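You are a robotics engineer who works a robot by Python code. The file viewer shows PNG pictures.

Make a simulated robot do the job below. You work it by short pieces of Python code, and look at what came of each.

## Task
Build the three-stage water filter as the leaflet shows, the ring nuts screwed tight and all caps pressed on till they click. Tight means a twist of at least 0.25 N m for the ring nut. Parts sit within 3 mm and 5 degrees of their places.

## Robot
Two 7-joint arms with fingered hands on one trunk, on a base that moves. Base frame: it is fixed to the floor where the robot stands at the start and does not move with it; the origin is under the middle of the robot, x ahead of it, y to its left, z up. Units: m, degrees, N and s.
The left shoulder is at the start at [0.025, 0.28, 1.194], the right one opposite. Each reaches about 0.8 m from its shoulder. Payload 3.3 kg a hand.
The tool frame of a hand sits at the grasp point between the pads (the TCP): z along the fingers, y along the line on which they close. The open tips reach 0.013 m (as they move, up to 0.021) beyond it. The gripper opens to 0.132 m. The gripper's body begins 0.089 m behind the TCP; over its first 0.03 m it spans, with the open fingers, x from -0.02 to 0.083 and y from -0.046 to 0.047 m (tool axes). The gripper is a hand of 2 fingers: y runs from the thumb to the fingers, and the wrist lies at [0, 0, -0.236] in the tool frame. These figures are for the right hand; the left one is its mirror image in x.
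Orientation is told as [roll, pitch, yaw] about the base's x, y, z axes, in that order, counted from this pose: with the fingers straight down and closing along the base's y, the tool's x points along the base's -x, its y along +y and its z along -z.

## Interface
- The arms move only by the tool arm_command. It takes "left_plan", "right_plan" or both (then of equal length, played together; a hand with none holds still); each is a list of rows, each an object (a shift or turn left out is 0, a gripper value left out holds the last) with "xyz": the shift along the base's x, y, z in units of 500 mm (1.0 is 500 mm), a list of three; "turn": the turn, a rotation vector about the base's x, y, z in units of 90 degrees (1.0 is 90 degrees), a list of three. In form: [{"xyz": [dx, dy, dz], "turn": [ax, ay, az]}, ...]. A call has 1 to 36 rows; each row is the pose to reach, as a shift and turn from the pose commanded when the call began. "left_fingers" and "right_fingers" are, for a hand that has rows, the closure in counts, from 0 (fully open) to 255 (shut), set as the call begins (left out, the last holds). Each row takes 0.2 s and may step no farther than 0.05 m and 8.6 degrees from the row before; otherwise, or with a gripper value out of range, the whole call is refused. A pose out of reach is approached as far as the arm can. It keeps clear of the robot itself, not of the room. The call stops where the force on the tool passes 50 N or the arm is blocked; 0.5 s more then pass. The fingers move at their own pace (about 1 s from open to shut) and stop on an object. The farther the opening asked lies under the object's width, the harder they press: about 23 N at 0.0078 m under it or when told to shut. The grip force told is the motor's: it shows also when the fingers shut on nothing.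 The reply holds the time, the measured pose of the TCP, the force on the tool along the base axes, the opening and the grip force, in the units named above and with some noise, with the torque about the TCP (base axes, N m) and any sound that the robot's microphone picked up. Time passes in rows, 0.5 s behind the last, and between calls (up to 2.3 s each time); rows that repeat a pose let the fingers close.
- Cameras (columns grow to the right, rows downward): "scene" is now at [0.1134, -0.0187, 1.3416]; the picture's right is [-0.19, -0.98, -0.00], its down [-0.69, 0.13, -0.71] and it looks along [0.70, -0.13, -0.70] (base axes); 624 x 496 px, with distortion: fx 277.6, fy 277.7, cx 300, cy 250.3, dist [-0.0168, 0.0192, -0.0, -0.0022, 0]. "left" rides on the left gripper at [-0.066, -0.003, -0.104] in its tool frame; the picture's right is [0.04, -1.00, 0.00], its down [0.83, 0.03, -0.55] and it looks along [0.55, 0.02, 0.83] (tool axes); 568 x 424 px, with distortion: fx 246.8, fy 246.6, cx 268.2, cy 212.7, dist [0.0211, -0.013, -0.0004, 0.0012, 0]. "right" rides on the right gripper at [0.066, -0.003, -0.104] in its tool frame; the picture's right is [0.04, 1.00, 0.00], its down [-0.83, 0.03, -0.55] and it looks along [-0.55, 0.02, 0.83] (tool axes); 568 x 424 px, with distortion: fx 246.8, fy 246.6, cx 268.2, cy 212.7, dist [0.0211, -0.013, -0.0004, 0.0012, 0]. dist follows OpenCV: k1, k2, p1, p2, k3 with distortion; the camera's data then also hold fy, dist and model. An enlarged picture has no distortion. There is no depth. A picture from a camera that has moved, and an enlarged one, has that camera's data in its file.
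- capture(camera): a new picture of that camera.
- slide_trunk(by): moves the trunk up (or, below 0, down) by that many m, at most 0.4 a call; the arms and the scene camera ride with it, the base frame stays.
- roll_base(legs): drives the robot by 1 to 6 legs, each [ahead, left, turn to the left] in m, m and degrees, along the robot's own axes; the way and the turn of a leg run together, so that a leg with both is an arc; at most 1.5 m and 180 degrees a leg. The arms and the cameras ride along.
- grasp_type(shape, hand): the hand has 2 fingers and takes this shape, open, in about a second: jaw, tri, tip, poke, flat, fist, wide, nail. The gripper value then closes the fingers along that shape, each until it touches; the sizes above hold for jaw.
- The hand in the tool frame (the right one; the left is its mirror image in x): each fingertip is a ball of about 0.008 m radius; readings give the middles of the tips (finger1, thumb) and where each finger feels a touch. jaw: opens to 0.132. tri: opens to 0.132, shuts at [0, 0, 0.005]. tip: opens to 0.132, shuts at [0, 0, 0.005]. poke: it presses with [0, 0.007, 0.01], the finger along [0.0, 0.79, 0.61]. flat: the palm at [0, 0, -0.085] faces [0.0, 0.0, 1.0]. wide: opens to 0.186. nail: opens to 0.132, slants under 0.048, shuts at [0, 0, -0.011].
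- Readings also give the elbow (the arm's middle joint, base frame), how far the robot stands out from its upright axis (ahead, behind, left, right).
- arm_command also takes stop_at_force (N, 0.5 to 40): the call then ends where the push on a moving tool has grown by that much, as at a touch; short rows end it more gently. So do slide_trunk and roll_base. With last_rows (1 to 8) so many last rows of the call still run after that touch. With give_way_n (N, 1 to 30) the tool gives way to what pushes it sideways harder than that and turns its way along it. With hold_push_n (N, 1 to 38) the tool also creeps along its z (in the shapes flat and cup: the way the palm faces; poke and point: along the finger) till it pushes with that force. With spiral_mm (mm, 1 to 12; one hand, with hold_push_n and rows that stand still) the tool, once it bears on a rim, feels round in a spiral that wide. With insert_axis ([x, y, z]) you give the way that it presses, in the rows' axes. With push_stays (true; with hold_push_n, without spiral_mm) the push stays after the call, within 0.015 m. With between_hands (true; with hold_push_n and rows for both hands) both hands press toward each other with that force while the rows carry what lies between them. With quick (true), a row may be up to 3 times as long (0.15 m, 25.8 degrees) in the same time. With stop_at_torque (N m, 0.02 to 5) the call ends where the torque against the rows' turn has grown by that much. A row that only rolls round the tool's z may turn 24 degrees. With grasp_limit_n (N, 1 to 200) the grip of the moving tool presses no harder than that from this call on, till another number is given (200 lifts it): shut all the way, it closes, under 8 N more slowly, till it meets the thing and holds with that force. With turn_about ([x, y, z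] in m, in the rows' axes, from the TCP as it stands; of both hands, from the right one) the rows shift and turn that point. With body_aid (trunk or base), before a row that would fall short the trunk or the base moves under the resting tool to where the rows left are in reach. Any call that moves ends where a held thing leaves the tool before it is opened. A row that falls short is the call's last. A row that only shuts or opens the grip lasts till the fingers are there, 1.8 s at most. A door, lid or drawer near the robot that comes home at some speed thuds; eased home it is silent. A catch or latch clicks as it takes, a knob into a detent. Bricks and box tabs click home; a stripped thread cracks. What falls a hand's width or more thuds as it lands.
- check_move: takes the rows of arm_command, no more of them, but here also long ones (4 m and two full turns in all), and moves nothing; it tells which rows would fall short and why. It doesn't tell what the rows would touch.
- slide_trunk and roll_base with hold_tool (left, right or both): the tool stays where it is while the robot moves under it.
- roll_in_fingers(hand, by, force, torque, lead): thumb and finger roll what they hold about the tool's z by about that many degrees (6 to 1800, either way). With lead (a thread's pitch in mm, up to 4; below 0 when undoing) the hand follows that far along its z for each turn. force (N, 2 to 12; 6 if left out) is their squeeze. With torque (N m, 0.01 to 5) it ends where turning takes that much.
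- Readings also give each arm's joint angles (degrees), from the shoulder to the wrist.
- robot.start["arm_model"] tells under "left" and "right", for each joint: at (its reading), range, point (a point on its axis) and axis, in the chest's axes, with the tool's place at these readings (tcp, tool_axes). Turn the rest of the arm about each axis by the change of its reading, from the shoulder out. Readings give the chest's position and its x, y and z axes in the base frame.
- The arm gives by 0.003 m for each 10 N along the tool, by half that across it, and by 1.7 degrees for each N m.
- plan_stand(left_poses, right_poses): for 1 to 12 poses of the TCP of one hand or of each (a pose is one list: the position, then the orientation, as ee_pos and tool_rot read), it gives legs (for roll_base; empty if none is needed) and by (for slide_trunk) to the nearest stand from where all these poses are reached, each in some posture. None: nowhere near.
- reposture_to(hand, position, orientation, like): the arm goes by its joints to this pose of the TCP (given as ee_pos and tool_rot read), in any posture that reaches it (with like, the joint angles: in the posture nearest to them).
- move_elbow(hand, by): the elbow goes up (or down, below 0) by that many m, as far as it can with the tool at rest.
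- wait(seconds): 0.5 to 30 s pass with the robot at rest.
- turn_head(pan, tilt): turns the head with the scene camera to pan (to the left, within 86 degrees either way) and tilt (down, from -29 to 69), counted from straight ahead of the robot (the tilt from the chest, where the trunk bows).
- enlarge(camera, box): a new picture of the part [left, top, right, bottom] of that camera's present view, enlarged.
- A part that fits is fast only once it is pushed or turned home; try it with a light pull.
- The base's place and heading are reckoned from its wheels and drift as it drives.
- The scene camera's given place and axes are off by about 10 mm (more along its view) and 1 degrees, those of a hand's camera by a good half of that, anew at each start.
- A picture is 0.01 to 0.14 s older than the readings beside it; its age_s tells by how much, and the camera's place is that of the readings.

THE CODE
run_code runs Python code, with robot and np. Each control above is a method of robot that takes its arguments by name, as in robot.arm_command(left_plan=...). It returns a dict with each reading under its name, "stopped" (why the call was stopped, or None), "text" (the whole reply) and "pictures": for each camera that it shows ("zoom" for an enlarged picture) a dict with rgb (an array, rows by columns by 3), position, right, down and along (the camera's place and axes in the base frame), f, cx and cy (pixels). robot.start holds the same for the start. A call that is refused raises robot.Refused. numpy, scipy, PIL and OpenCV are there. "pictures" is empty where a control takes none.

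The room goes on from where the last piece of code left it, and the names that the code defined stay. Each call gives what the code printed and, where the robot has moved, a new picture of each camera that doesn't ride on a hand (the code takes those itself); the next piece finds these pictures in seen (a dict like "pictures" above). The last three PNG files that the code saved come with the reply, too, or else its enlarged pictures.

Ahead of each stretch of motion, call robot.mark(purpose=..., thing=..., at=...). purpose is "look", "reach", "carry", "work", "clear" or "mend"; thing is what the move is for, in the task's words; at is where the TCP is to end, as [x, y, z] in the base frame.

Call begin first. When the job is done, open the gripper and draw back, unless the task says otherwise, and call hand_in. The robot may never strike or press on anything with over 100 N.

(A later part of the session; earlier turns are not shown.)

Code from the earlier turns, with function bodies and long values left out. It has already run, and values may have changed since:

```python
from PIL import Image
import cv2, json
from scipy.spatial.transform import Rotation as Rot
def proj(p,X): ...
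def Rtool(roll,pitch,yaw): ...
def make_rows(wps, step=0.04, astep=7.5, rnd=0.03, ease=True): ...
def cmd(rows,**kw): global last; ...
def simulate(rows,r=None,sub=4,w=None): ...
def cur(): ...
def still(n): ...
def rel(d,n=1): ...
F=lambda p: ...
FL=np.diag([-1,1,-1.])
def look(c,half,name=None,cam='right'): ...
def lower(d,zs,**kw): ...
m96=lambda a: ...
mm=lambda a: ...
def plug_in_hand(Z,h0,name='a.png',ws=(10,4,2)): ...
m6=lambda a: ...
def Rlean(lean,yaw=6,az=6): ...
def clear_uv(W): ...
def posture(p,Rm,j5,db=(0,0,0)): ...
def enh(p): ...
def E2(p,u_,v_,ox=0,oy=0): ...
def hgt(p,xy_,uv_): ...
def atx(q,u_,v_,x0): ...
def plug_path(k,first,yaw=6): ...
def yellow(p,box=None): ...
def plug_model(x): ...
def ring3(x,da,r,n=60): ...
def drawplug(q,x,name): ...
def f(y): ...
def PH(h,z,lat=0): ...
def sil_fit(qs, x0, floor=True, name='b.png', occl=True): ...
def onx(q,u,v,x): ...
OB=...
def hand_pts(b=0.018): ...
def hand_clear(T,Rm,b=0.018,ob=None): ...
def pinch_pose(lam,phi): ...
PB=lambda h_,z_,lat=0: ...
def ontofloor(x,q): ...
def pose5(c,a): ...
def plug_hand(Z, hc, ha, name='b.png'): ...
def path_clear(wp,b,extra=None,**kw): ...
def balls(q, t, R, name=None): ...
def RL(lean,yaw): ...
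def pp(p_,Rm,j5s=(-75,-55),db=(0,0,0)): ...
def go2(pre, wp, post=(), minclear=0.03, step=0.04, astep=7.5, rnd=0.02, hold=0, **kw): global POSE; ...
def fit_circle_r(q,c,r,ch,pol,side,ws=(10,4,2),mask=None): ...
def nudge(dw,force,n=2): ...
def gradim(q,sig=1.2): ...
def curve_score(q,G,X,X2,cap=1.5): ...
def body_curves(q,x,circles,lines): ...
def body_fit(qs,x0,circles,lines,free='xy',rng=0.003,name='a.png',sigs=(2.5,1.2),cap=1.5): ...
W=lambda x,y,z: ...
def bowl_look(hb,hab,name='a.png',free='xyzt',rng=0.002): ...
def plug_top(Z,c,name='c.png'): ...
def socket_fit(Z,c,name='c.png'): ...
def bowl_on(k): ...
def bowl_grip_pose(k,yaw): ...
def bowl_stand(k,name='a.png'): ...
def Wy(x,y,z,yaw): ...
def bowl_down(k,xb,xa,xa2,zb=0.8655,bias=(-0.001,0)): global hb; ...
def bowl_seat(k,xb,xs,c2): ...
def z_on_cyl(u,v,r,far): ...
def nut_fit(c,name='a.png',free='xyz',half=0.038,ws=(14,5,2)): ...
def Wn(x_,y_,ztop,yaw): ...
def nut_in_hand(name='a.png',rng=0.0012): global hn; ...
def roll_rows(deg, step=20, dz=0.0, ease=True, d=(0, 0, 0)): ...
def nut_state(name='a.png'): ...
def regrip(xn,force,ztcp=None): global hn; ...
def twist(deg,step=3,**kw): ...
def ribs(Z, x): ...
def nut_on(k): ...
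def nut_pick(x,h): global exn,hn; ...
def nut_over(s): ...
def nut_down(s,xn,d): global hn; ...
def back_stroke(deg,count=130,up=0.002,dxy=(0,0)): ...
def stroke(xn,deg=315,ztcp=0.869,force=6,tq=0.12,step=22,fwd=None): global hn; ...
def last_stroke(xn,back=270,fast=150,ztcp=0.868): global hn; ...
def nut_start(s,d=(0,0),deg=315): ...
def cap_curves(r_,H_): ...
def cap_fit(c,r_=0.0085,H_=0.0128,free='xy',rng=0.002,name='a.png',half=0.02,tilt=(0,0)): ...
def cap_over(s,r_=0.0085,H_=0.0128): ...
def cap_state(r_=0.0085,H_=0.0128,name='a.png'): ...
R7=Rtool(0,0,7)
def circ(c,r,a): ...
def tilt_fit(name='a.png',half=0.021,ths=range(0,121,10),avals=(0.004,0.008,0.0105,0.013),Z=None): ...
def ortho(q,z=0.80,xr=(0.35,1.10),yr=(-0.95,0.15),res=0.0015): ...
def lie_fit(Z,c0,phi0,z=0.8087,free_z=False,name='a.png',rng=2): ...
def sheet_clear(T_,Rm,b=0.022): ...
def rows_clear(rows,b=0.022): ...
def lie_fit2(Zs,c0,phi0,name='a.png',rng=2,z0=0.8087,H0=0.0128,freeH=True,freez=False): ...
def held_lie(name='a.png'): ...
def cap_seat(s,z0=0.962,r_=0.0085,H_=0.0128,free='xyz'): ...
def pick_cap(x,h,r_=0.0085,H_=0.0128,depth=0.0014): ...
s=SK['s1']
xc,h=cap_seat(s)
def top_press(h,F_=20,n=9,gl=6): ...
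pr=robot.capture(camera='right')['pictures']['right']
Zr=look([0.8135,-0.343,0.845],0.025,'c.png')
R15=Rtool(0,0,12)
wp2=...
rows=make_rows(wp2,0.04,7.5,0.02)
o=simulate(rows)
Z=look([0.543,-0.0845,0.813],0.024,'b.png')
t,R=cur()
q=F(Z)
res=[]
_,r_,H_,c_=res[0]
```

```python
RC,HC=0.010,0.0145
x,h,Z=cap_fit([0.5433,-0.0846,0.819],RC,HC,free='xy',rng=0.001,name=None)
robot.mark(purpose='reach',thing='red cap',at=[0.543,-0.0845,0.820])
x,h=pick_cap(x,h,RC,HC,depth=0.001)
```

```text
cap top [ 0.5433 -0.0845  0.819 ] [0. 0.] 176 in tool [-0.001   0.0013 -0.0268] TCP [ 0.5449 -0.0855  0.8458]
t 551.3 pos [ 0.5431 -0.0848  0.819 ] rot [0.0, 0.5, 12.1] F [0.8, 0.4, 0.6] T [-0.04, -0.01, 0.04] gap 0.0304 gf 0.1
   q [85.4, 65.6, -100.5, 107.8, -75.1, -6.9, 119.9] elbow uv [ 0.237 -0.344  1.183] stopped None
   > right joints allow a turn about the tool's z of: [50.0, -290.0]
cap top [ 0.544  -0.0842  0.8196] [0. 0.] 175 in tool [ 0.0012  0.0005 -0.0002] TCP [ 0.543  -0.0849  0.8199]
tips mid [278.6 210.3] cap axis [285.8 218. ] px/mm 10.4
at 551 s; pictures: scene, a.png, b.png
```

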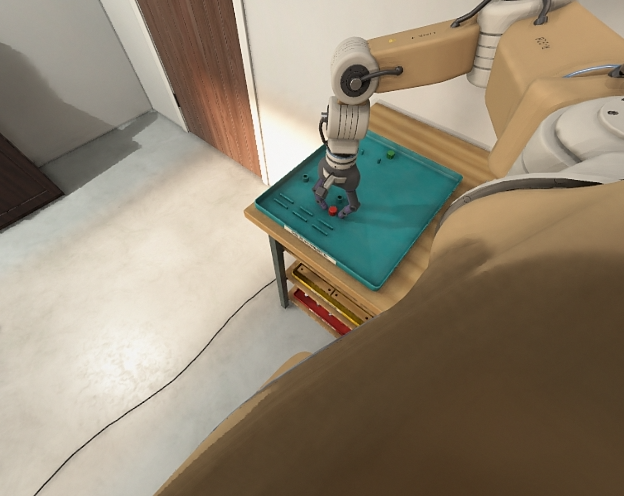

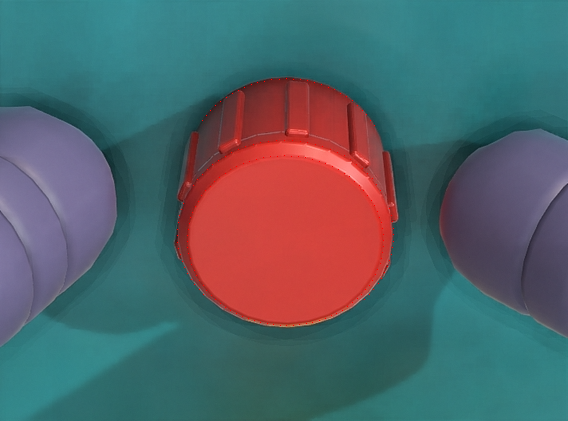

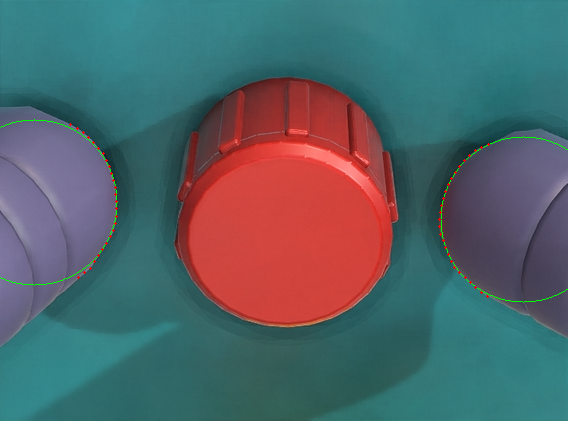

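```python
t,R=cur()
r=nudge(R@FL@np.array([0.0007,0.0006,0.0006]),3,3)
OB.pop('red',None)
robot.mark(purpose='carry',thing='red cap onto the red port',at=[0.8125,-0.344,0.858])
r=cmd([{'xyz':[0,0,0.005/0.5]},{'xyz':[0,0,0.015/0.5]},{'xyz':[0,0,0.028/0.5]}])
hn=FL@np.array([0.0005,0,-0.0009])
xc,Z=cap_state(RC,HC)
t,R=cur(); hn=R.T@(xc[:3]-t); print(hn)
rd=np.array([0.8127,-0.3437]); OB['rd']=(rd[0],rd[1],0.006,0.851)
for yw in (-25,-35,-43):
    T_,Rk=Wn(rd[0],rd[1],0.855,yw); print(yw,hand_clear(T_,Rk,0.022),pp(T_,Rk))
wp=[Wn(0.64,-0.16,0.847,0),Wn(0.73,-0.245,0.856,-18),Wn(0.785,-0.315,0.876,-35),Wn(rd[0],rd[1],0.874,-38)]
rows=make_rows(wp,0.04,7.5,0.02); o=simulate(rows)
for a in o: print(a[0].round(0),round(a[1],4),np.round(a[2],3))
print(robot.check_move(right_plan=rows)['text'][:300])
print(path_clear(wp,0.017,extra=[np.r_[hn+np.array([0,0,HC]),RC]],step=0.04,astep=7.5,rnd=0.02))
```

```text
t 552.3 pos [ 0.5435 -0.0836  0.8199] rot [0.0, 0.6, 12.0] F [-0.1, 1.0, -0.7] T [-0.02, -0.01, 0.02] gap 0.0157 gf 3.0
   q [85.4, 65.6, -100.4, 107.6, -75.2, -6.8, 119.7] elbow uv [ 0.236 -0.344  1.182] stopped None
   > right_mean force: [-0.14, 0.19, 0.03]
   > right_touch: [[-0.0011, 0.0109, 0.0028], [-0.0015, -0.0087, 0.0032]]
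   > right joints allow a turn about the tool's z of: [50.0, -290.0]
t 553.4 pos [ 0.544  -0.0834  0.8477] rot [0.1, 0.6, 12.0] F [0.6, 0.6, 0.7] T [0.0, -0.02, 0.0] gap 0.0151 gf 3.2
   q [94.5, 66.1, -106.1, 110.0, -76.6, -3.1, 121.8] elbow uv [ 0.238 -0.345  1.203] stopped None
   > right_touch: [[-0.0002, 0.0105, 0.004], [-0.0005, -0.009, 0.0028]]
   > right joints allow a turn about the tool's z of: [50.0, -300.0]
TCP [ 0.5436 -0.0823  0.8474] cap top [ 0.5456 -0.0807  0.8465] tilt [-1.4  0.6] in tool [ 0.0023  0.0011 -0.0009] [[0.0004, 0.0168, 0.0049], [-0.0003, -0.0149, 0.0058]]
[-0.0023  0.0011  0.0009]
-25 {'rd': 0.007} [84, 117, -98, 87, -75, 4, 85] ok shelf 0.151 leaf 0.061 | [55, 117, -92, 91, -55, 15, 94] ok shelf 0.101 leaf 0.102
-35 {'rd': 0.007} [84, 117, -98, 86, -75, 4, 95] ok shelf 0.151 leaf 0.061 | [55, 117, -92, 91, -55, 15, 104] ok shelf 0.101 leaf 0.102
-43 {'rd': 0.007} [84, 117, -98, 86, -75, 4, 103] ok shelf 0.151 leaf 0.061 | [55, 117, -91, 91, -55, 15, 112] ok shelf 0.101 leaf 0.102
[  95.   70. -106.  112.  -77.   -4.  121.] 0.0 [0.157 0.368 0.139]
[  95.   77. -107.  113.  -78.   -4.  120.] 0.0 [0.156 0.368 0.121]
[  96.   84. -107.  114.  -78.   -5.  117.] 0.0 [0.157 0.368 0.102]
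[  96.   91. -106.  113.  -79.   -5.  114.] 0.0 [0.16  0.361 0.084]
[  97.   97. -106.  112.  -81.   -5.  112.] 0.0 [0.162 0.348 0.067]
[  96.  103. -103.  109.  -82.   -4.  109.] 0.0 [0.164 0.331 0.055]
[  93.  108. -100.  105.  -82.   -3.  106.] 0.0 [0.162 0.314 0.051]
[ 89. 112. -96. 102. -82.  -1. 106.] 0.0 [0.157 0.296 0.054]
[ 86. 116. -93.  98. -82.   1. 105.] 0.0 [0.152 0.282 0.058]
[ 85. 118. -93.  91. -81.   3. 100.] 0.0 [0.15  0.275 0.061]
[ 85. 118. -93.  87. -81.   3.  98.] 0.0 [0.149 0.273 0.062]
every row is in reach
right fingertips at the last pose, as now bent (base frame): [[0.822, -0.331, 0.871], [0.802, -0.356, 0.871]]
{'part-rd': (0.0085, 10), 'rd': (0.0115, 10)}
at 553 s; pictures: scene, b.png, a.png
```

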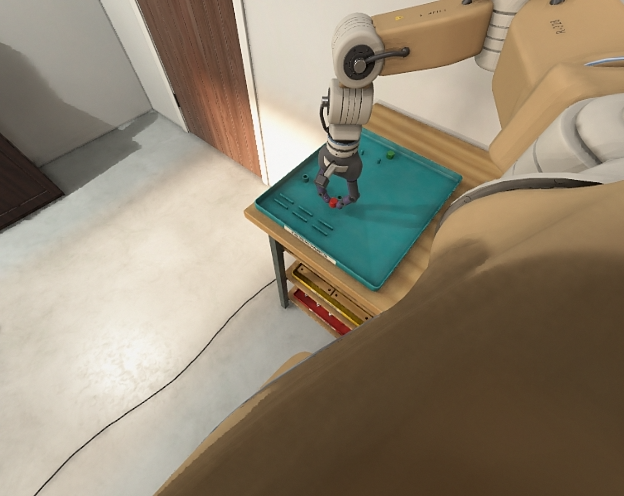

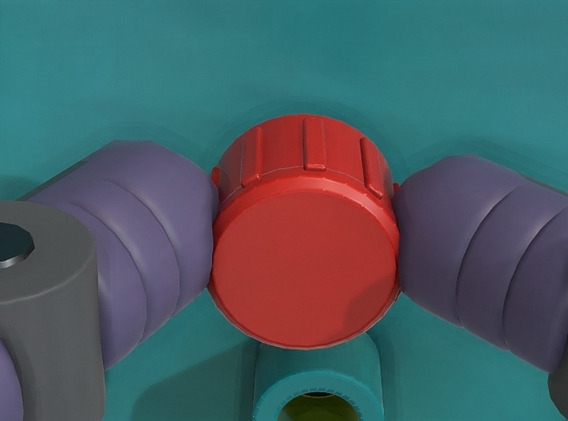

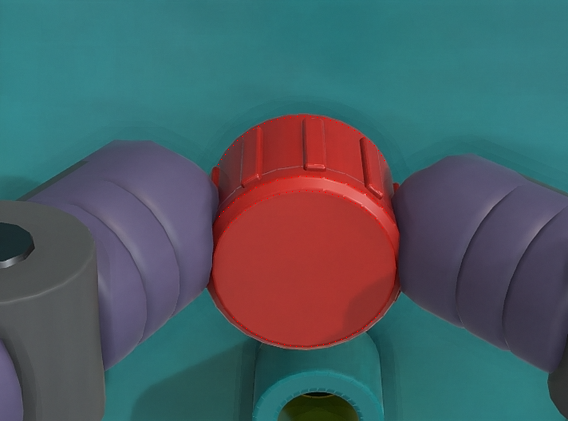

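```python
Zold=Z
xc,Z=cap_state(RC,HC)
t,R=cur(); q=F(Z)
xz,sc=body_fit([q],np.r_[xc[:3],0,0],[(-HC,RC,2,62),(0,RC-0.001,2,60),(0,RC-0.001,125,178),(-0.001,RC,2,55),(-0.001,RC,125,178)],[],'xyz',rng=0.001,name=None,cap=4); print((FL@R.T@(xz[:3]-t)).round(4))
bl=balls(q,t,R,'c.png'); print(bl,(bl[0][0]+bl[1][0])/2,proj(q,np.r_[xz[:2],t[2]-0.005]))
print(np.abs(Z['rgb'].astype(float)-Zold['rgb']).mean())
```

```text
TCP [ 0.5436 -0.0823  0.8474] cap top [ 0.5456 -0.0807  0.8465] tilt [-1.8  0.3] in tool [ 0.0023  0.0012 -0.0009] [[0.0004, 0.0168, 0.0049], [-0.0003, -0.0149, 0.0058]]
[0.0014 0.001  0.0009]
[(array([448.4688, 242.4905]), np.float64(78.7982243836099)), (array([143.9028, 235.6805]), np.float64(78.48331840121284))] [296.1858 239.0855] [[293.6294 247.6418]]
16.234263657957246
at 553 s; pictures: b.png, a.png, c.png
```

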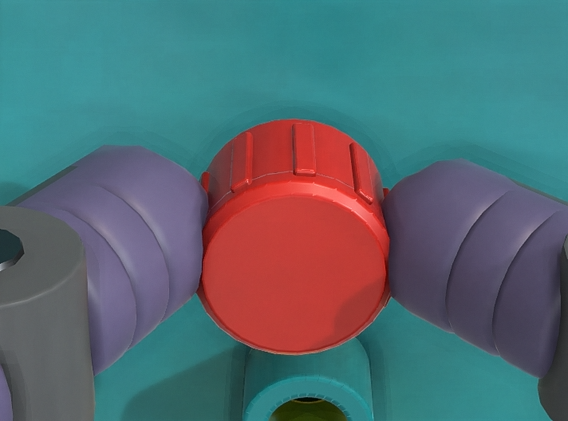

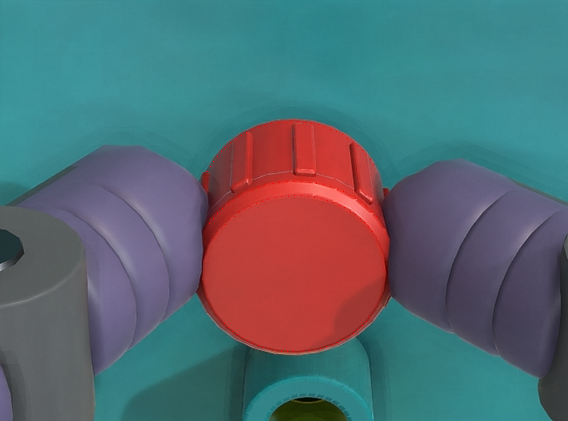

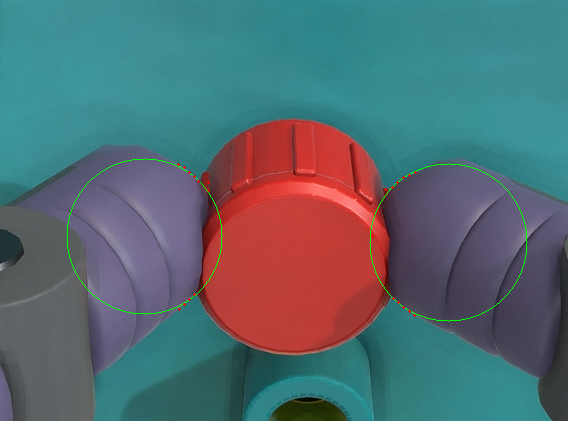

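```python
hn=FL@np.array([0.0018,0.001,0.0001])
wp=[Wn(0.64,-0.16,0.848,0),Wn(0.73,-0.245,0.857,-18),Wn(0.785,-0.315,0.876,-35),Wn(rd[0],rd[1],0.874,-38)]
r=go2([],wp)
def port_over(pt,r_=RC,H_=HC,zd=0.8403):
    t,R=cur(); Z=look(t+[0,0,-0.019],0.024,'c.png'); t,R=cur(); q=F(Z)
    xc,sc=body_fit([q],np.r_[t+R@hn,0,0],[(-H_,r_,2,62),(0,r_-0.001,2,60),(0,r_-0.001,125,178),(-0.001,r_,2,55),(-0.001,r_,125,178)],[],'xyt',rng=0.001,name='a.png',cap=4)
    bot=xc[:3]+Rot.from_rotvec([xc[3],xc[4],0]).apply([0,0,-H_])
    xp,sc2=body_fit([q],np.r_[pt[0],pt[1],zd,0,0],[(0,0.0128,2,100),(0,0.006,2,70)],[],'xy',rng=0.003,name='b.png',cap=4)
    xq,sc3=body_fit([q],xp,[(0,0.0128,2,100),(0,0.006,2,70)],[],'xyz',rng=0,name=None,cap=4)
    print('cap top',xc[:3],'tilt',np.degrees(xc[3:]).round(1),'bottom',bot,'in tool',(FL@R.T@(xc[:3]-t)).round(4),'| port',xp[:2],round(sc2),'free z',xq[:3],'| d',(xp[:2]-bot[:2]).round(4)); return xc,bot,xp,xq
xc,bot,xp,xq=port_over(rd)
```

```text
rows 11 min clear [0.15  0.274 0.051] err 0.0 end q [ 85. 118. -94.  87. -81.   3.  97.] every row is in reach
t 556.1 pos [ 0.813  -0.3459  0.8739] rot [0.0, -0.6, -38.1] F [-0.2, -0.2, -0.1] T [0.01, -0.03, -0.01] gap 0.0151 gf 2.6
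   q [63.3, 118.7, -88.8, 90.9, -66.0, 12.1, 103.4] elbow uv [ 0.23  -0.589  1.257] stopped None
   > right_touch: [[-0.0006, 0.0106, 0.0042], [-0.0005, -0.0088, 0.0031]]
   > right joints allow a turn about the tool's z of: [70.0, -330.0]
cap top [ 0.8147 -0.3443  0.874 ] tilt [-0.3  0.6] bottom [ 0.8145 -0.3443  0.8595] in tool [0.0019 0.0009 0.0001] | port [ 0.8123 -0.343 ] 76 free z [ 0.8112 -0.3421  0.8442] | d [-0.0022  0.0013]
at 556 s; pictures: scene, c.png, a.png, b.png
```

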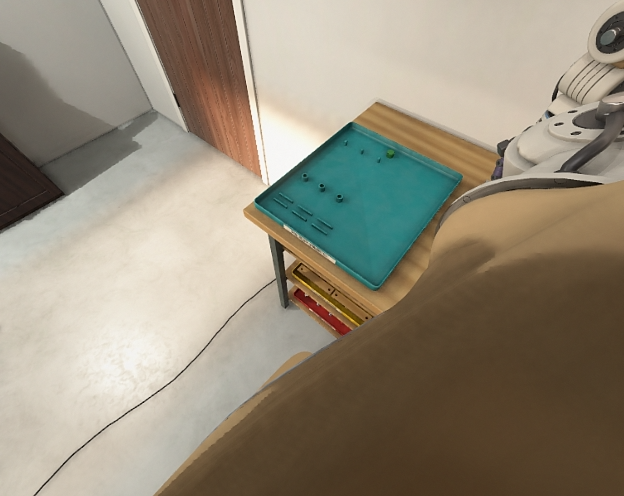

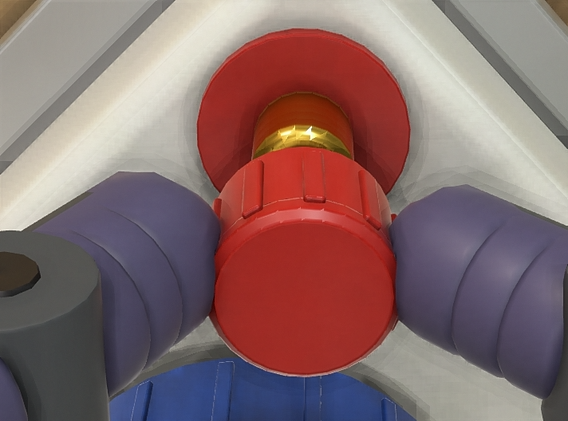

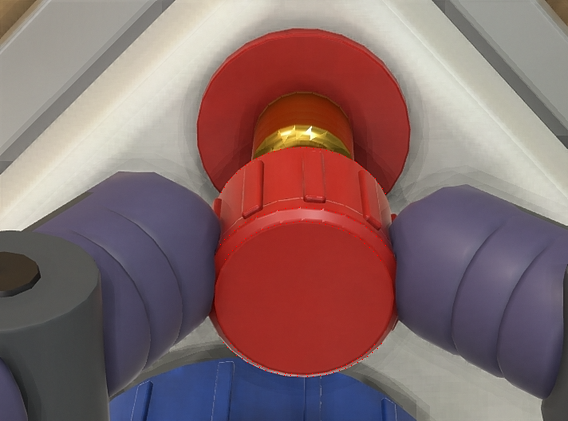

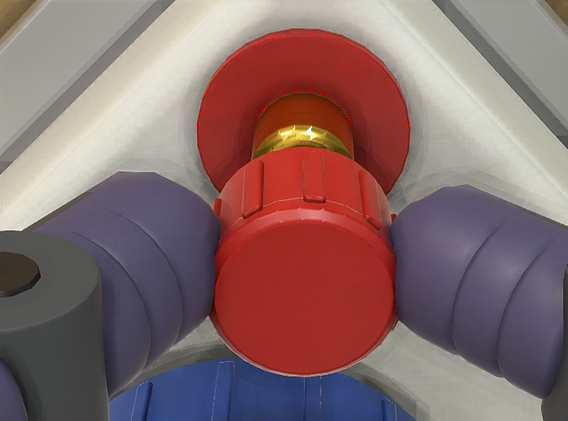

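```python
r=lower([-0.0021,0.0012],[0.003,0.006])
xc,bot,xp,xq=port_over(rd)
```

```text
t 556.8 pos [ 0.81   -0.344   0.8692] rot [-0.1, -0.6, -38.1] F [-0.4, 0.5, 0.4] T [0.02, 0.01, 0.0] gap 0.0151 gf 3.3
   q [63.7, 118.4, -89.7, 91.7, -65.3, 11.4, 104.4] elbow uv [ 0.228 -0.588  1.254] stopped None
   > right_touch: [[-0.0011, 0.0111, 0.004], [-0.0003, -0.0094, 0.0039]]
   > right joints allow a turn about the tool's z of: [70.0, -330.0]
cap top [ 0.8138 -0.3429  0.8687] tilt [-0.6  1. ] bottom [ 0.8135 -0.343   0.8542] in tool [0.002  0.0011 0.0001] | port [ 0.8142 -0.3435] 81 free z [ 0.8141 -0.3434  0.8406] | d [ 0.0007 -0.0004]
at 557 s; pictures: scene, c.png, a.png, b.png
```

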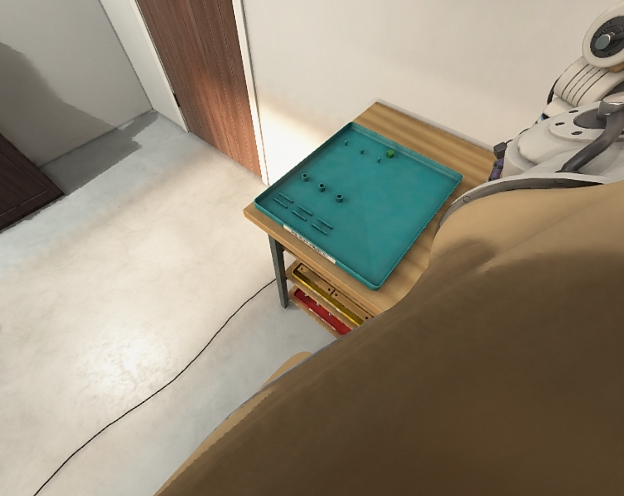

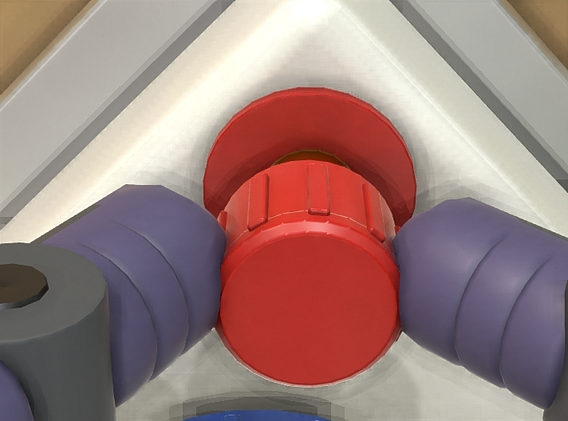

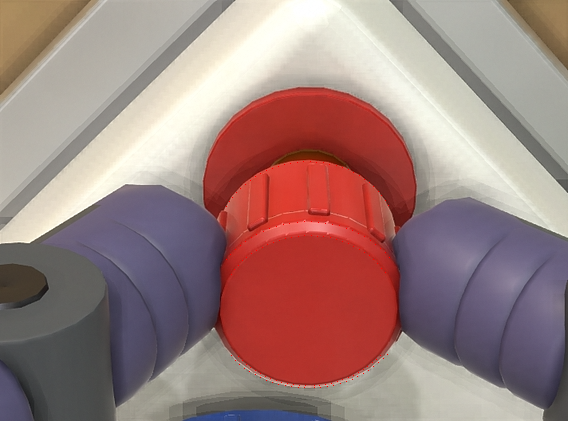

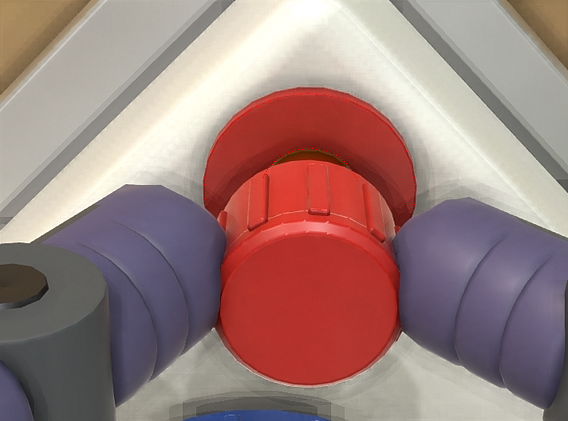

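```python
r=lower([0.0005,-0.0003],[0.002,0.004,0.006,0.008,0.010,0.011,0.012],stop_at_force=1.5)
xc,bot,xp,xq=port_over(rd)
```

```text
t 558.6 pos [ 0.8105 -0.3446  0.8573] rot [-0.2, -0.2, -37.9] F [-0.1, 0.7, 0.7] T [0.01, -0.02, 0.01] gap 0.0137 gf 3.0
   q [64.4, 117.6, -92.8, 90.9, -62.8, 11.6, 104.1] elbow uv [ 0.235 -0.589  1.248] stopped None
   > right_touch: [[0.0003, 0.0111, 0.0048], [-0.0002, -0.0085, 0.003]]
   > right joints allow a turn about the tool's z of: [70.0, -330.0]
cap top [ 0.8135 -0.3432  0.8569] tilt [-2.7 -4.8] bottom [ 0.8147 -0.3439  0.8424] in tool [0.0022 0.0017 0.0001] | port [ 0.8118 -0.3414] 68 free z [ 0.8143 -0.3435  0.8331] | d [-0.0028  0.0025]
at 559 s; pictures: scene, c.png, a.png, b.png
```

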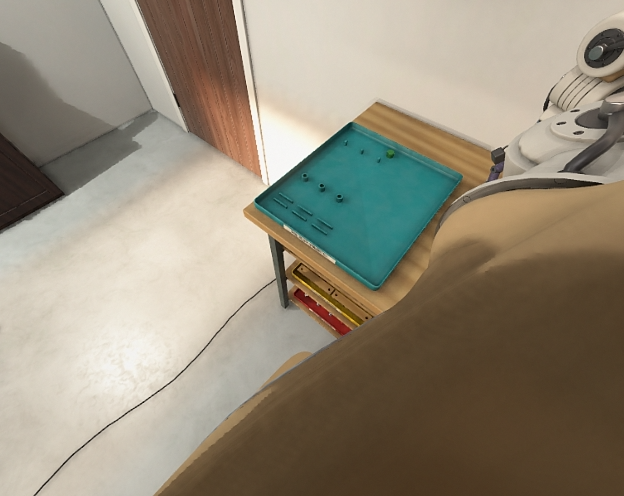

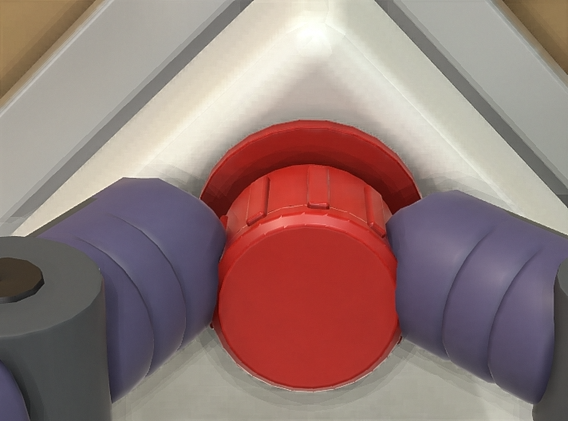

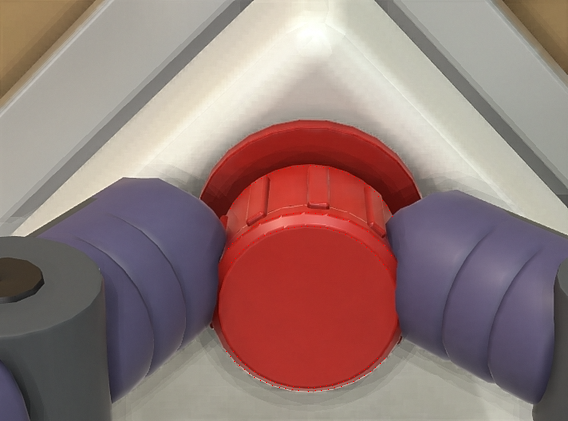

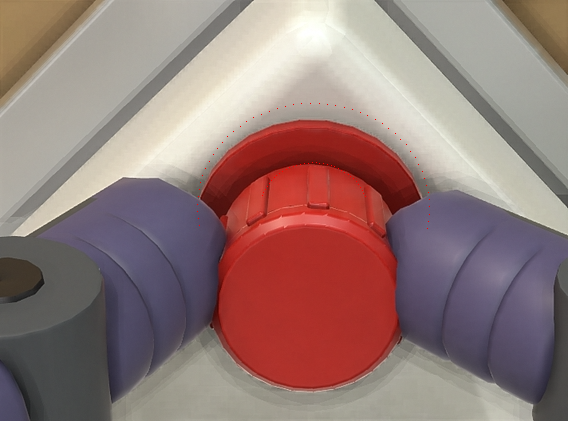

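```python
r=cmd([{'xyz':[0,0,0]},{'xyz':[0,0,0.002/0.5]},{'xyz':[0.0004/0.5,0,0.010/0.5]},{'xyz':[0.001/0.5,0.0003/0.5,0.017/0.5]}],right_fingers=204)
xc,h=cap_seat([0.8135,-0.3432],0.857,RC,HC,free='xyzt')
xc,h=cap_seat([0.8135,-0.3432],0.857,RC,HC,free='xyz')
```

```text
t 560.4 pos [ 0.8115 -0.3428  0.8753] rot [-0.1, -0.2, -37.9] F [0.5, -0.1, 0.2] T [-0.01, -0.03, 0.02] gap 0.0254 gf 0.0
   q [63.1, 118.8, -88.5, 91.2, -65.9, 12.5, 103.7] elbow uv [ 0.229 -0.589  1.256] stopped None
   > right joints allow a turn about the tool's z of: [70.0, -330.0]
cap top [ 0.8134 -0.3441  0.8576] [1.1 1. ] TCP [ 0.8117 -0.3432  0.8748] in tool [ 0.0019  0.0003 -0.0173] [[0.0001, 0.0211, 0.0066], [-0.0001, -0.0218, 0.0046]]
cap top [ 0.8132 -0.344   0.8577] [0. 0.] TCP [ 0.8117 -0.3432  0.8748] in tool [ 0.0017  0.0004 -0.0171] [[0.0001, 0.0211, 0.0066], [-0.0001, -0.0218, 0.0046]]
at 560 s; pictures: scene, b.png, a.png
```

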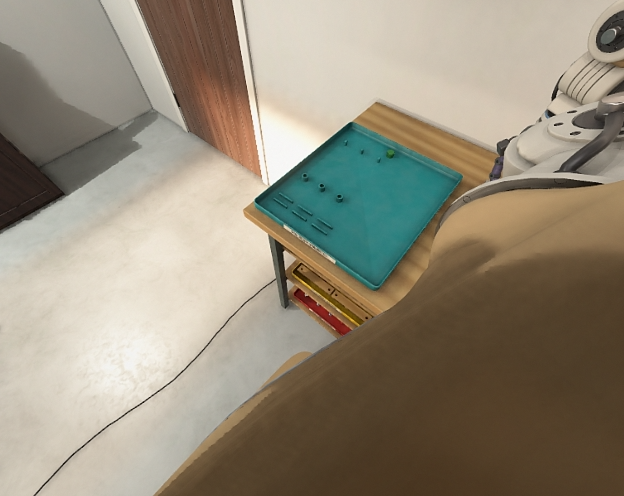

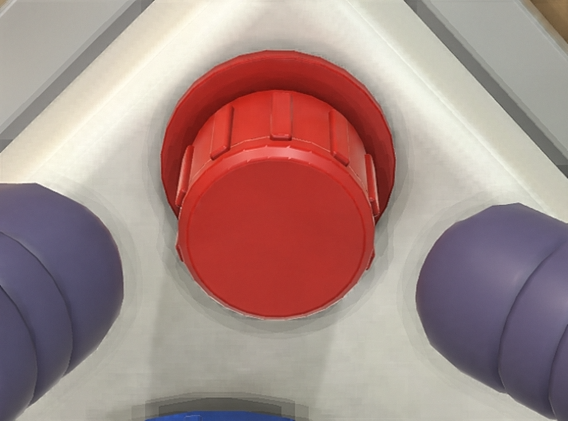

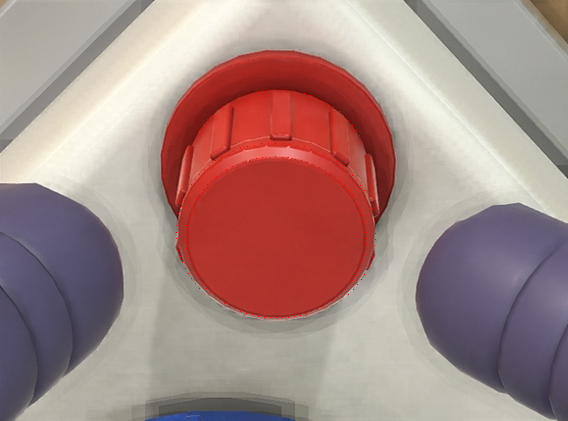

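```python
robot.mark(purpose='work',thing='press the red cap on till it clicks, with the shut fingertips on its top',at=[0.813,-0.344,0.868])
r=top_press(h,gl=12)
t,R=cur(); Z=look([0.8132,-0.344,0.852],0.024,'b.png'); t,R=cur(); print(t)
snap='heard' in r['text']
r=cmd([{'xyz':[0,0,0.008/0.5]}]+([{'xyz':[-0.001/0.5,0.001/0.5,0.018/0.5]}] if snap else []))
Z=look([0.8132,-0.344,0.850],0.024,'a.png')
```

```text
t 561.4 pos [ 0.8137 -0.3445  0.874 ] rot [-0.2, -0.1, -38.0] F [-0.6, -0.5, 0.2] T [0.04, -0.03, -0.01] gap 0.0 gf 4.4
   q [63.0, 118.4, -88.9, 90.5, -65.7, 12.7, 103.3] elbow uv [ 0.231 -0.589  1.257] stopped None
   > right joints allow a turn about the tool's z of: [70.0, -330.0]
t 563.4 pos [ 0.812  -0.3436  0.8685] rot [-0.2, -0.2, -38.0] F [-0.6, -0.6, 18.7] T [-0.03, 0.08, 0.0] gap 0.0 gf 11.2
   q [63.2, 117.7, -90.3, 89.7, -64.5, 12.8, 103.2] elbow uv [ 0.231 -0.586  1.252] stopped None
   > right_mean force: [-0.27, -1.14, 16.43]
   > right joints allow a turn about the tool's z of: [70.0, -330.0]
   > heard: snap
[[-0.0001, 0.0061, 0.0051], [0.0004, -0.0047, 0.0044]]
[ 0.8122 -0.3424  0.8681]
t 564.4 pos [ 0.8126 -0.3427  0.8792] rot [-0.2, -0.2, -37.9] F [0.1, 0.3, 0.7] T [-0.01, -0.02, 0.0] gap 0.0 gf 12.1
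   q [62.3, 118.9, -87.1, 90.9, -66.7, 13.1, 103.5] elbow uv [ 0.229 -0.588  1.26 ] stopped None
   > right joints allow a turn about the tool's z of: [70.0, -330.0]
at 564 s; pictures: scene, b.png, a.png
```

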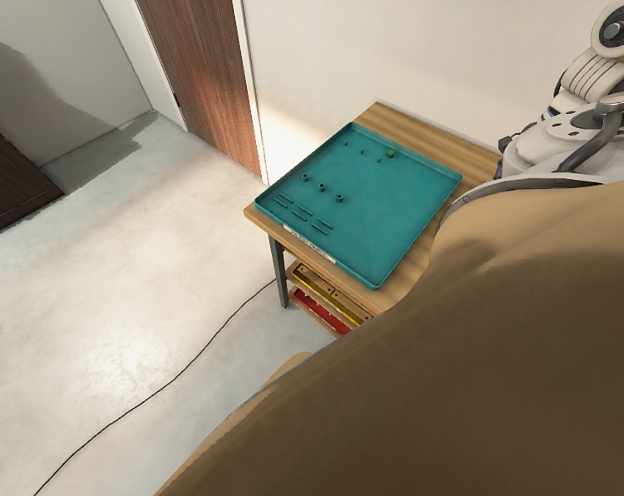

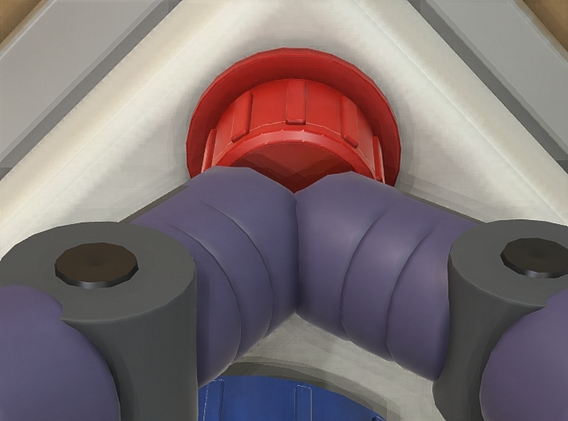

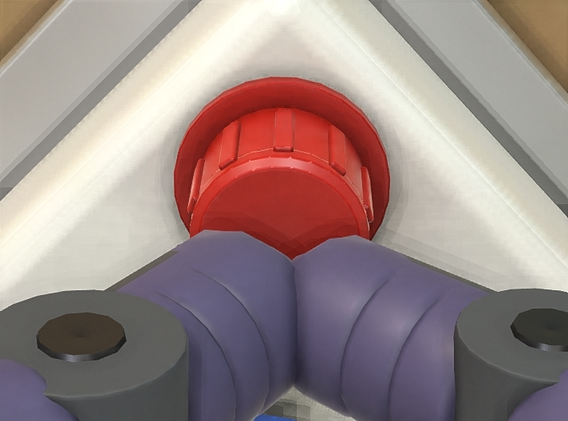

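```python
OB['rd']=(0.8132,-0.344,0.0105,0.856)
gc=np.array([0.805,-0.063,0.819]); gd=np.array([0.853,-0.608])
t,R=cur()
def try_path(wp,verbose=False):
    rows=make_rows(wp,0.04,7.5,0.02); o=simulate(rows); mc=np.min([a[2] for a in o],0); err=max(a[1] for a in o)
    return len(rows),o[-1][0].round(0),round(err,4),mc.round(3),robot.check_move(right_plan=rows)['text'].split('\n')[0][:90]
for lam in (0,5,8,12,15):
    for yw in (20,40):
        Rm=RL(lam,yw)
        wp=[(np.array([0.795,-0.31,0.879]),Rtool(0,0,-33)),(np.array([0.785,-0.20,0.855]),RL(lam*0.6,0)),(np.array([gc[0],gc[1],0.845]),Rm),(np.array([gc[0],gc[1],0.8195]),Rm)]
        print(lam,yw,try_path(wp))
for lam in (0,8,12):
    for yw in (45,60):
        Rm=RL(lam,yw); T_=np.array([gd[0],gd[1],0.857]); print(lam,yw,hand_clear(T_,Rm,0.022),pp(T_,Rm),'||',pp(T_+[-0.03,-0.0,0.02],Rm,(-65,)))
```

```text
0 20 (11, array([  84.,   51., -134.,   20.,  -63.,   44.,   52.]), np.float64(0.0), array([0.11 , 0.248, 0.082]), 'every row is in reach')
0 40 (13, array([  84.,   51., -135.,   20.,  -62.,   44.,   32.]), np.float64(0.0), array([0.11 , 0.248, 0.082]), 'every row is in reach')
5 20 (11, array([ 76.,  61., -83.,  29., -77.,  -1.,  38.]), np.float64(0.0), array([0.11 , 0.248, 0.081]), 'every row is in reach')
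5 40 (13, array([ 74.,  63., -78.,  30., -77.,  -2.,  17.]), np.float64(0.0), array([0.11 , 0.249, 0.081]), 'every row is in reach')
8 20 (11, array([ 69.,  66., -72.,  42., -76., -10.,  43.]), np.float64(0.0), array([0.11 , 0.248, 0.081]), 'every row is in reach')
8 40 (13, array([ 67.,  69., -70.,  45., -75.,  -7.,  24.]), np.float64(0.0), array([0.11 , 0.249, 0.081]), 'every row is in reach')
12 20 (11, array([ 65.,  71., -69.,  54., -74., -14.,  51.]), np.float64(0.0), array([0.11 , 0.249, 0.081]), 'every row is in reach')
12 40 (13, array([ 63.,  74., -70.,  58., -70.,  -9.,  32.]), np.float64(0.0), array([0.11 , 0.249, 0.081]), 'every row is in reach')
15 20 (11, array([ 63.,  73., -69.,  61., -72., -16.,  56.]), np.float64(0.0), array([0.11 , 0.249, 0.081]), 'every row is in reach')
15 40 (13, array([ 60.,  77., -70.,  66., -66., -11.,  36.]), np.float64(0.0), array([0.11 , 0.249, 0.081]), 'every row is in reach')
0 45 {'gd': 0.0011} [88, 127, -115, 35, -75, 23, -44] ok shelf 0.171 leaf 0.046 | [76, 128, -125, 51, -55, 36, -23] ok shelf 0.150 leaf 0.070 || [76, 139, -112, 64, -65, 24, -26] ok shelf 0.144 leaf 0.077
0 60 {'gd': 0.0011} [88, 127, -115, 35, -75, 23, -59] ok shelf 0.171 leaf 0.046 | [76, 128, -125, 51, -55, 36, -38] ok shelf 0.150 leaf 0.070 || [76, 139, -112, 64, -65, 24, -41] ok shelf 0.144 leaf 0.077
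8 45 {'gd': 0.0011} [92, 137, -103, 44, -75, 14, -46] ok shelf 0.180 leaf 0.035 | [80, 138, -119, 57, -55, 30, -28] ok shelf 0.163 leaf 0.057 || [82, 147, -107, 68, -65, 20, -30] ok shelf 0.159 leaf 0.060
8 60 {'gd': 0.0011} [91, 133, -109, 35, -75, 22, -64] ok shelf 0.178 leaf 0.038 | [80, 135, -122, 51, -55, 36, -44] ok shelf 0.163 leaf 0.057 || [81, 145, -109, 64, -65, 25, -47] ok shelf 0.157 leaf 0.062
12 45 {'gd': 0.0011} [95, 142, -99, 46, -75, 12, -48] ok shelf 0.187 leaf 0.027 | [83, 142, -116, 58, -55, 28, -30] ok shelf 0.172 leaf 0.048 || [85, 151, -104, 69, -65, 18, -33] ok shelf 0.168 leaf 0.051
12 60 {'gd': 0.0011} [93, 135, -107, 34, -75, 24, -67] ok shelf 0.183 leaf 0.033 | [83, 137, -120, 51, -55, 36, -47] ok shelf 0.170 leaf 0.050 || [83, 147, -108, 63, -65, 25, -50] ok shelf 0.164 leaf 0.055
at 564 s; pictures: scene
```

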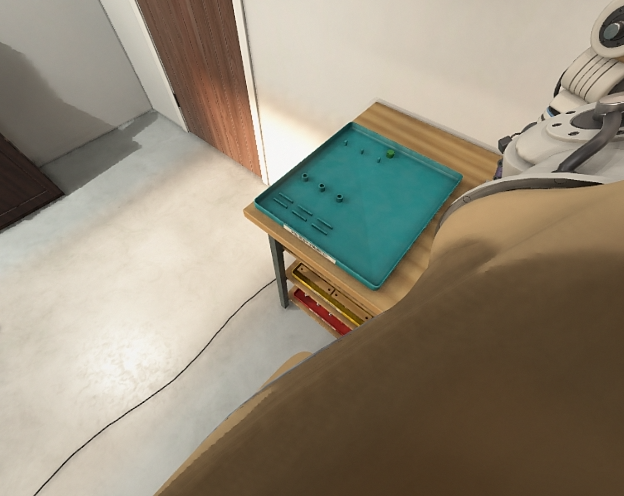

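```python
robot.mark(purpose='reach',thing='green cap',at=[0.804,-0.063,0.845])
Rg=RL(6,25)
wp=[(np.array([0.795,-0.315,0.879]),Rtool(0,0,-34)),(np.array([0.785,-0.20,0.853]),RL(3,-4)),(np.array([0.8035,-0.0635,0.845]),Rg)]
print(path_clear(wp,0.024,step=0.04,astep=7.5,rnd=0.02))
r=go2([],wp,right_fingers=196)
x,h,Z=cap_fit([0.805,-0.063,0.819],RC,HC,rng=0.006,name=None,half=0.024)
x,h,Z=cap_fit(x[:3],RC,HC,free='xyz',rng=0.001,half=0.024)
Zw=look(x[:3],0.07,'b.png')
```

```text
{'rd': (0.0118, 0), 'green': (0.0128, 9)}
rows 10 min clear [0.11  0.248 0.081] err 0.0 end q [ 77.  66. -76.  39. -81.  -7.  37.] every row is in reach
t 566.9 pos [ 0.803  -0.0618  0.8471] rot [0.0, -6.2, 25.2] F [-1.0, 0.6, -0.3] T [-0.01, 0.0, -0.01] gap 0.0303 gf 0.0
   q [72.6, 66.7, -67.0, 39.6, -82.6, -12.7, 35.4] elbow uv [ 0.242 -0.356  1.166] stopped None
   > right joints allow a turn about the tool's z of: [140.0, -230.0]
cap top [ 0.8116 -0.063   0.819 ] [0. 0.] 107 in tool [ 0.005  -0.0057 -0.0276] TCP [ 0.802  -0.0612  0.8459]
cap top [ 0.8124 -0.0631  0.8198] [0. 0.] 169 in tool [ 0.0057 -0.0061 -0.0269] TCP [ 0.802  -0.0612  0.8459]
at 567 s; pictures: scene, a.png, b.png
```

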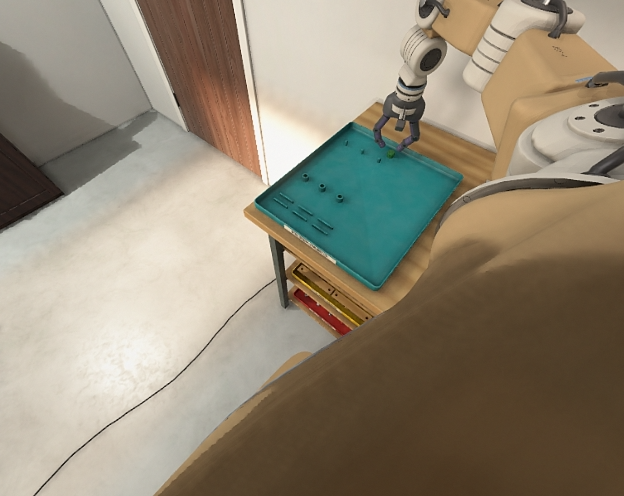

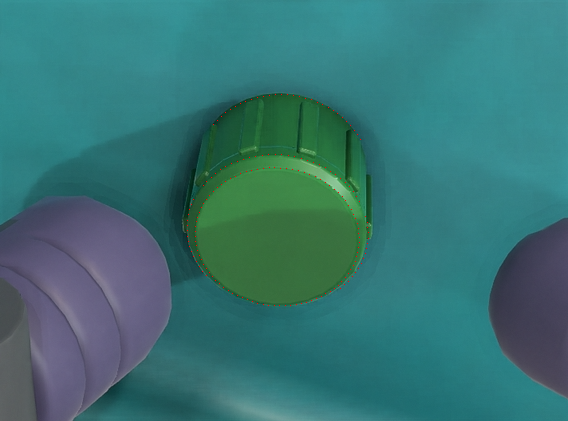

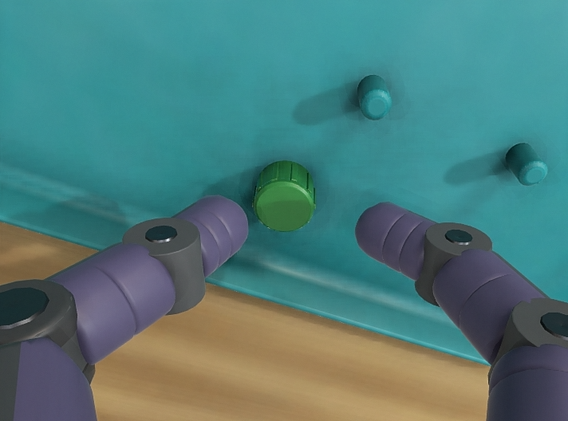

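```python
robot.mark(purpose='reach',thing='green cap',at=[0.8115,-0.063,0.820])
Rg=RL(8,25); BMv=np.array([-0.0005,-0.0003,0.005])
Tg=np.array([x[0],x[1],x[2]-0.0044])-Rg@BMv; print(Tg)
wp=[(Tg+[0,0,0.016],Rg),(Tg,Rg)]
r=go2([],wp,step=0.012,astep=5,rnd=0.006)
def cap_vs_tips(x):
    x,h,Z=cap_fit(x[:3],RC,HC,free='xyz',rng=0.002,half=0.022); t,R=cur(); Pb=t+R@BMv
    bl=balls(F(Z),t,R,'b.png'); mid=(bl[0][0]+bl[1][0])/2; ca=proj(F(Z),np.r_[x[:2],Pb[2]])[0]; print('tips mid',mid.round(1),'cap axis',ca.round(1),'px/mm',round(bl[0][1]/8,1),'cap top - tips',(x[:3]-Pb).round(4)); return x,x[:3]-Pb
x,dd=cap_vs_tips(x)
```

```text
[ 0.8112 -0.0633  0.8202]
rows 4 min clear [0.193 0.37  0.129] err 0.0 end q [ 68.  67. -68.  41. -76. -10.  36.] every row is in reach
t 568.9 pos [ 0.8122 -0.0638  0.8205] rot [0.0, -8.0, 25.1] F [-0.1, -0.2, -0.3] T [0.0, 0.02, 0.01] gap 0.0303 gf 0.0
   q [67.1, 66.9, -66.8, 40.2, -76.5, -11.2, 35.2] elbow uv [ 0.24  -0.358  1.153] stopped None
   > right joints allow a turn about the tool's z of: [150.0, -230.0]
cap top [ 0.8128 -0.0626  0.8193] [0. 0.] 172 in tool [0.001  0.0002 0.0001] TCP [ 0.812  -0.0632  0.8191]
tips mid [286.9 209. ] cap axis [288.1 207. ] px/mm 9.3 cap top - tips [-0.0004  0.0003  0.0051]
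at 569 s; pictures: scene, a.png, b.png
```

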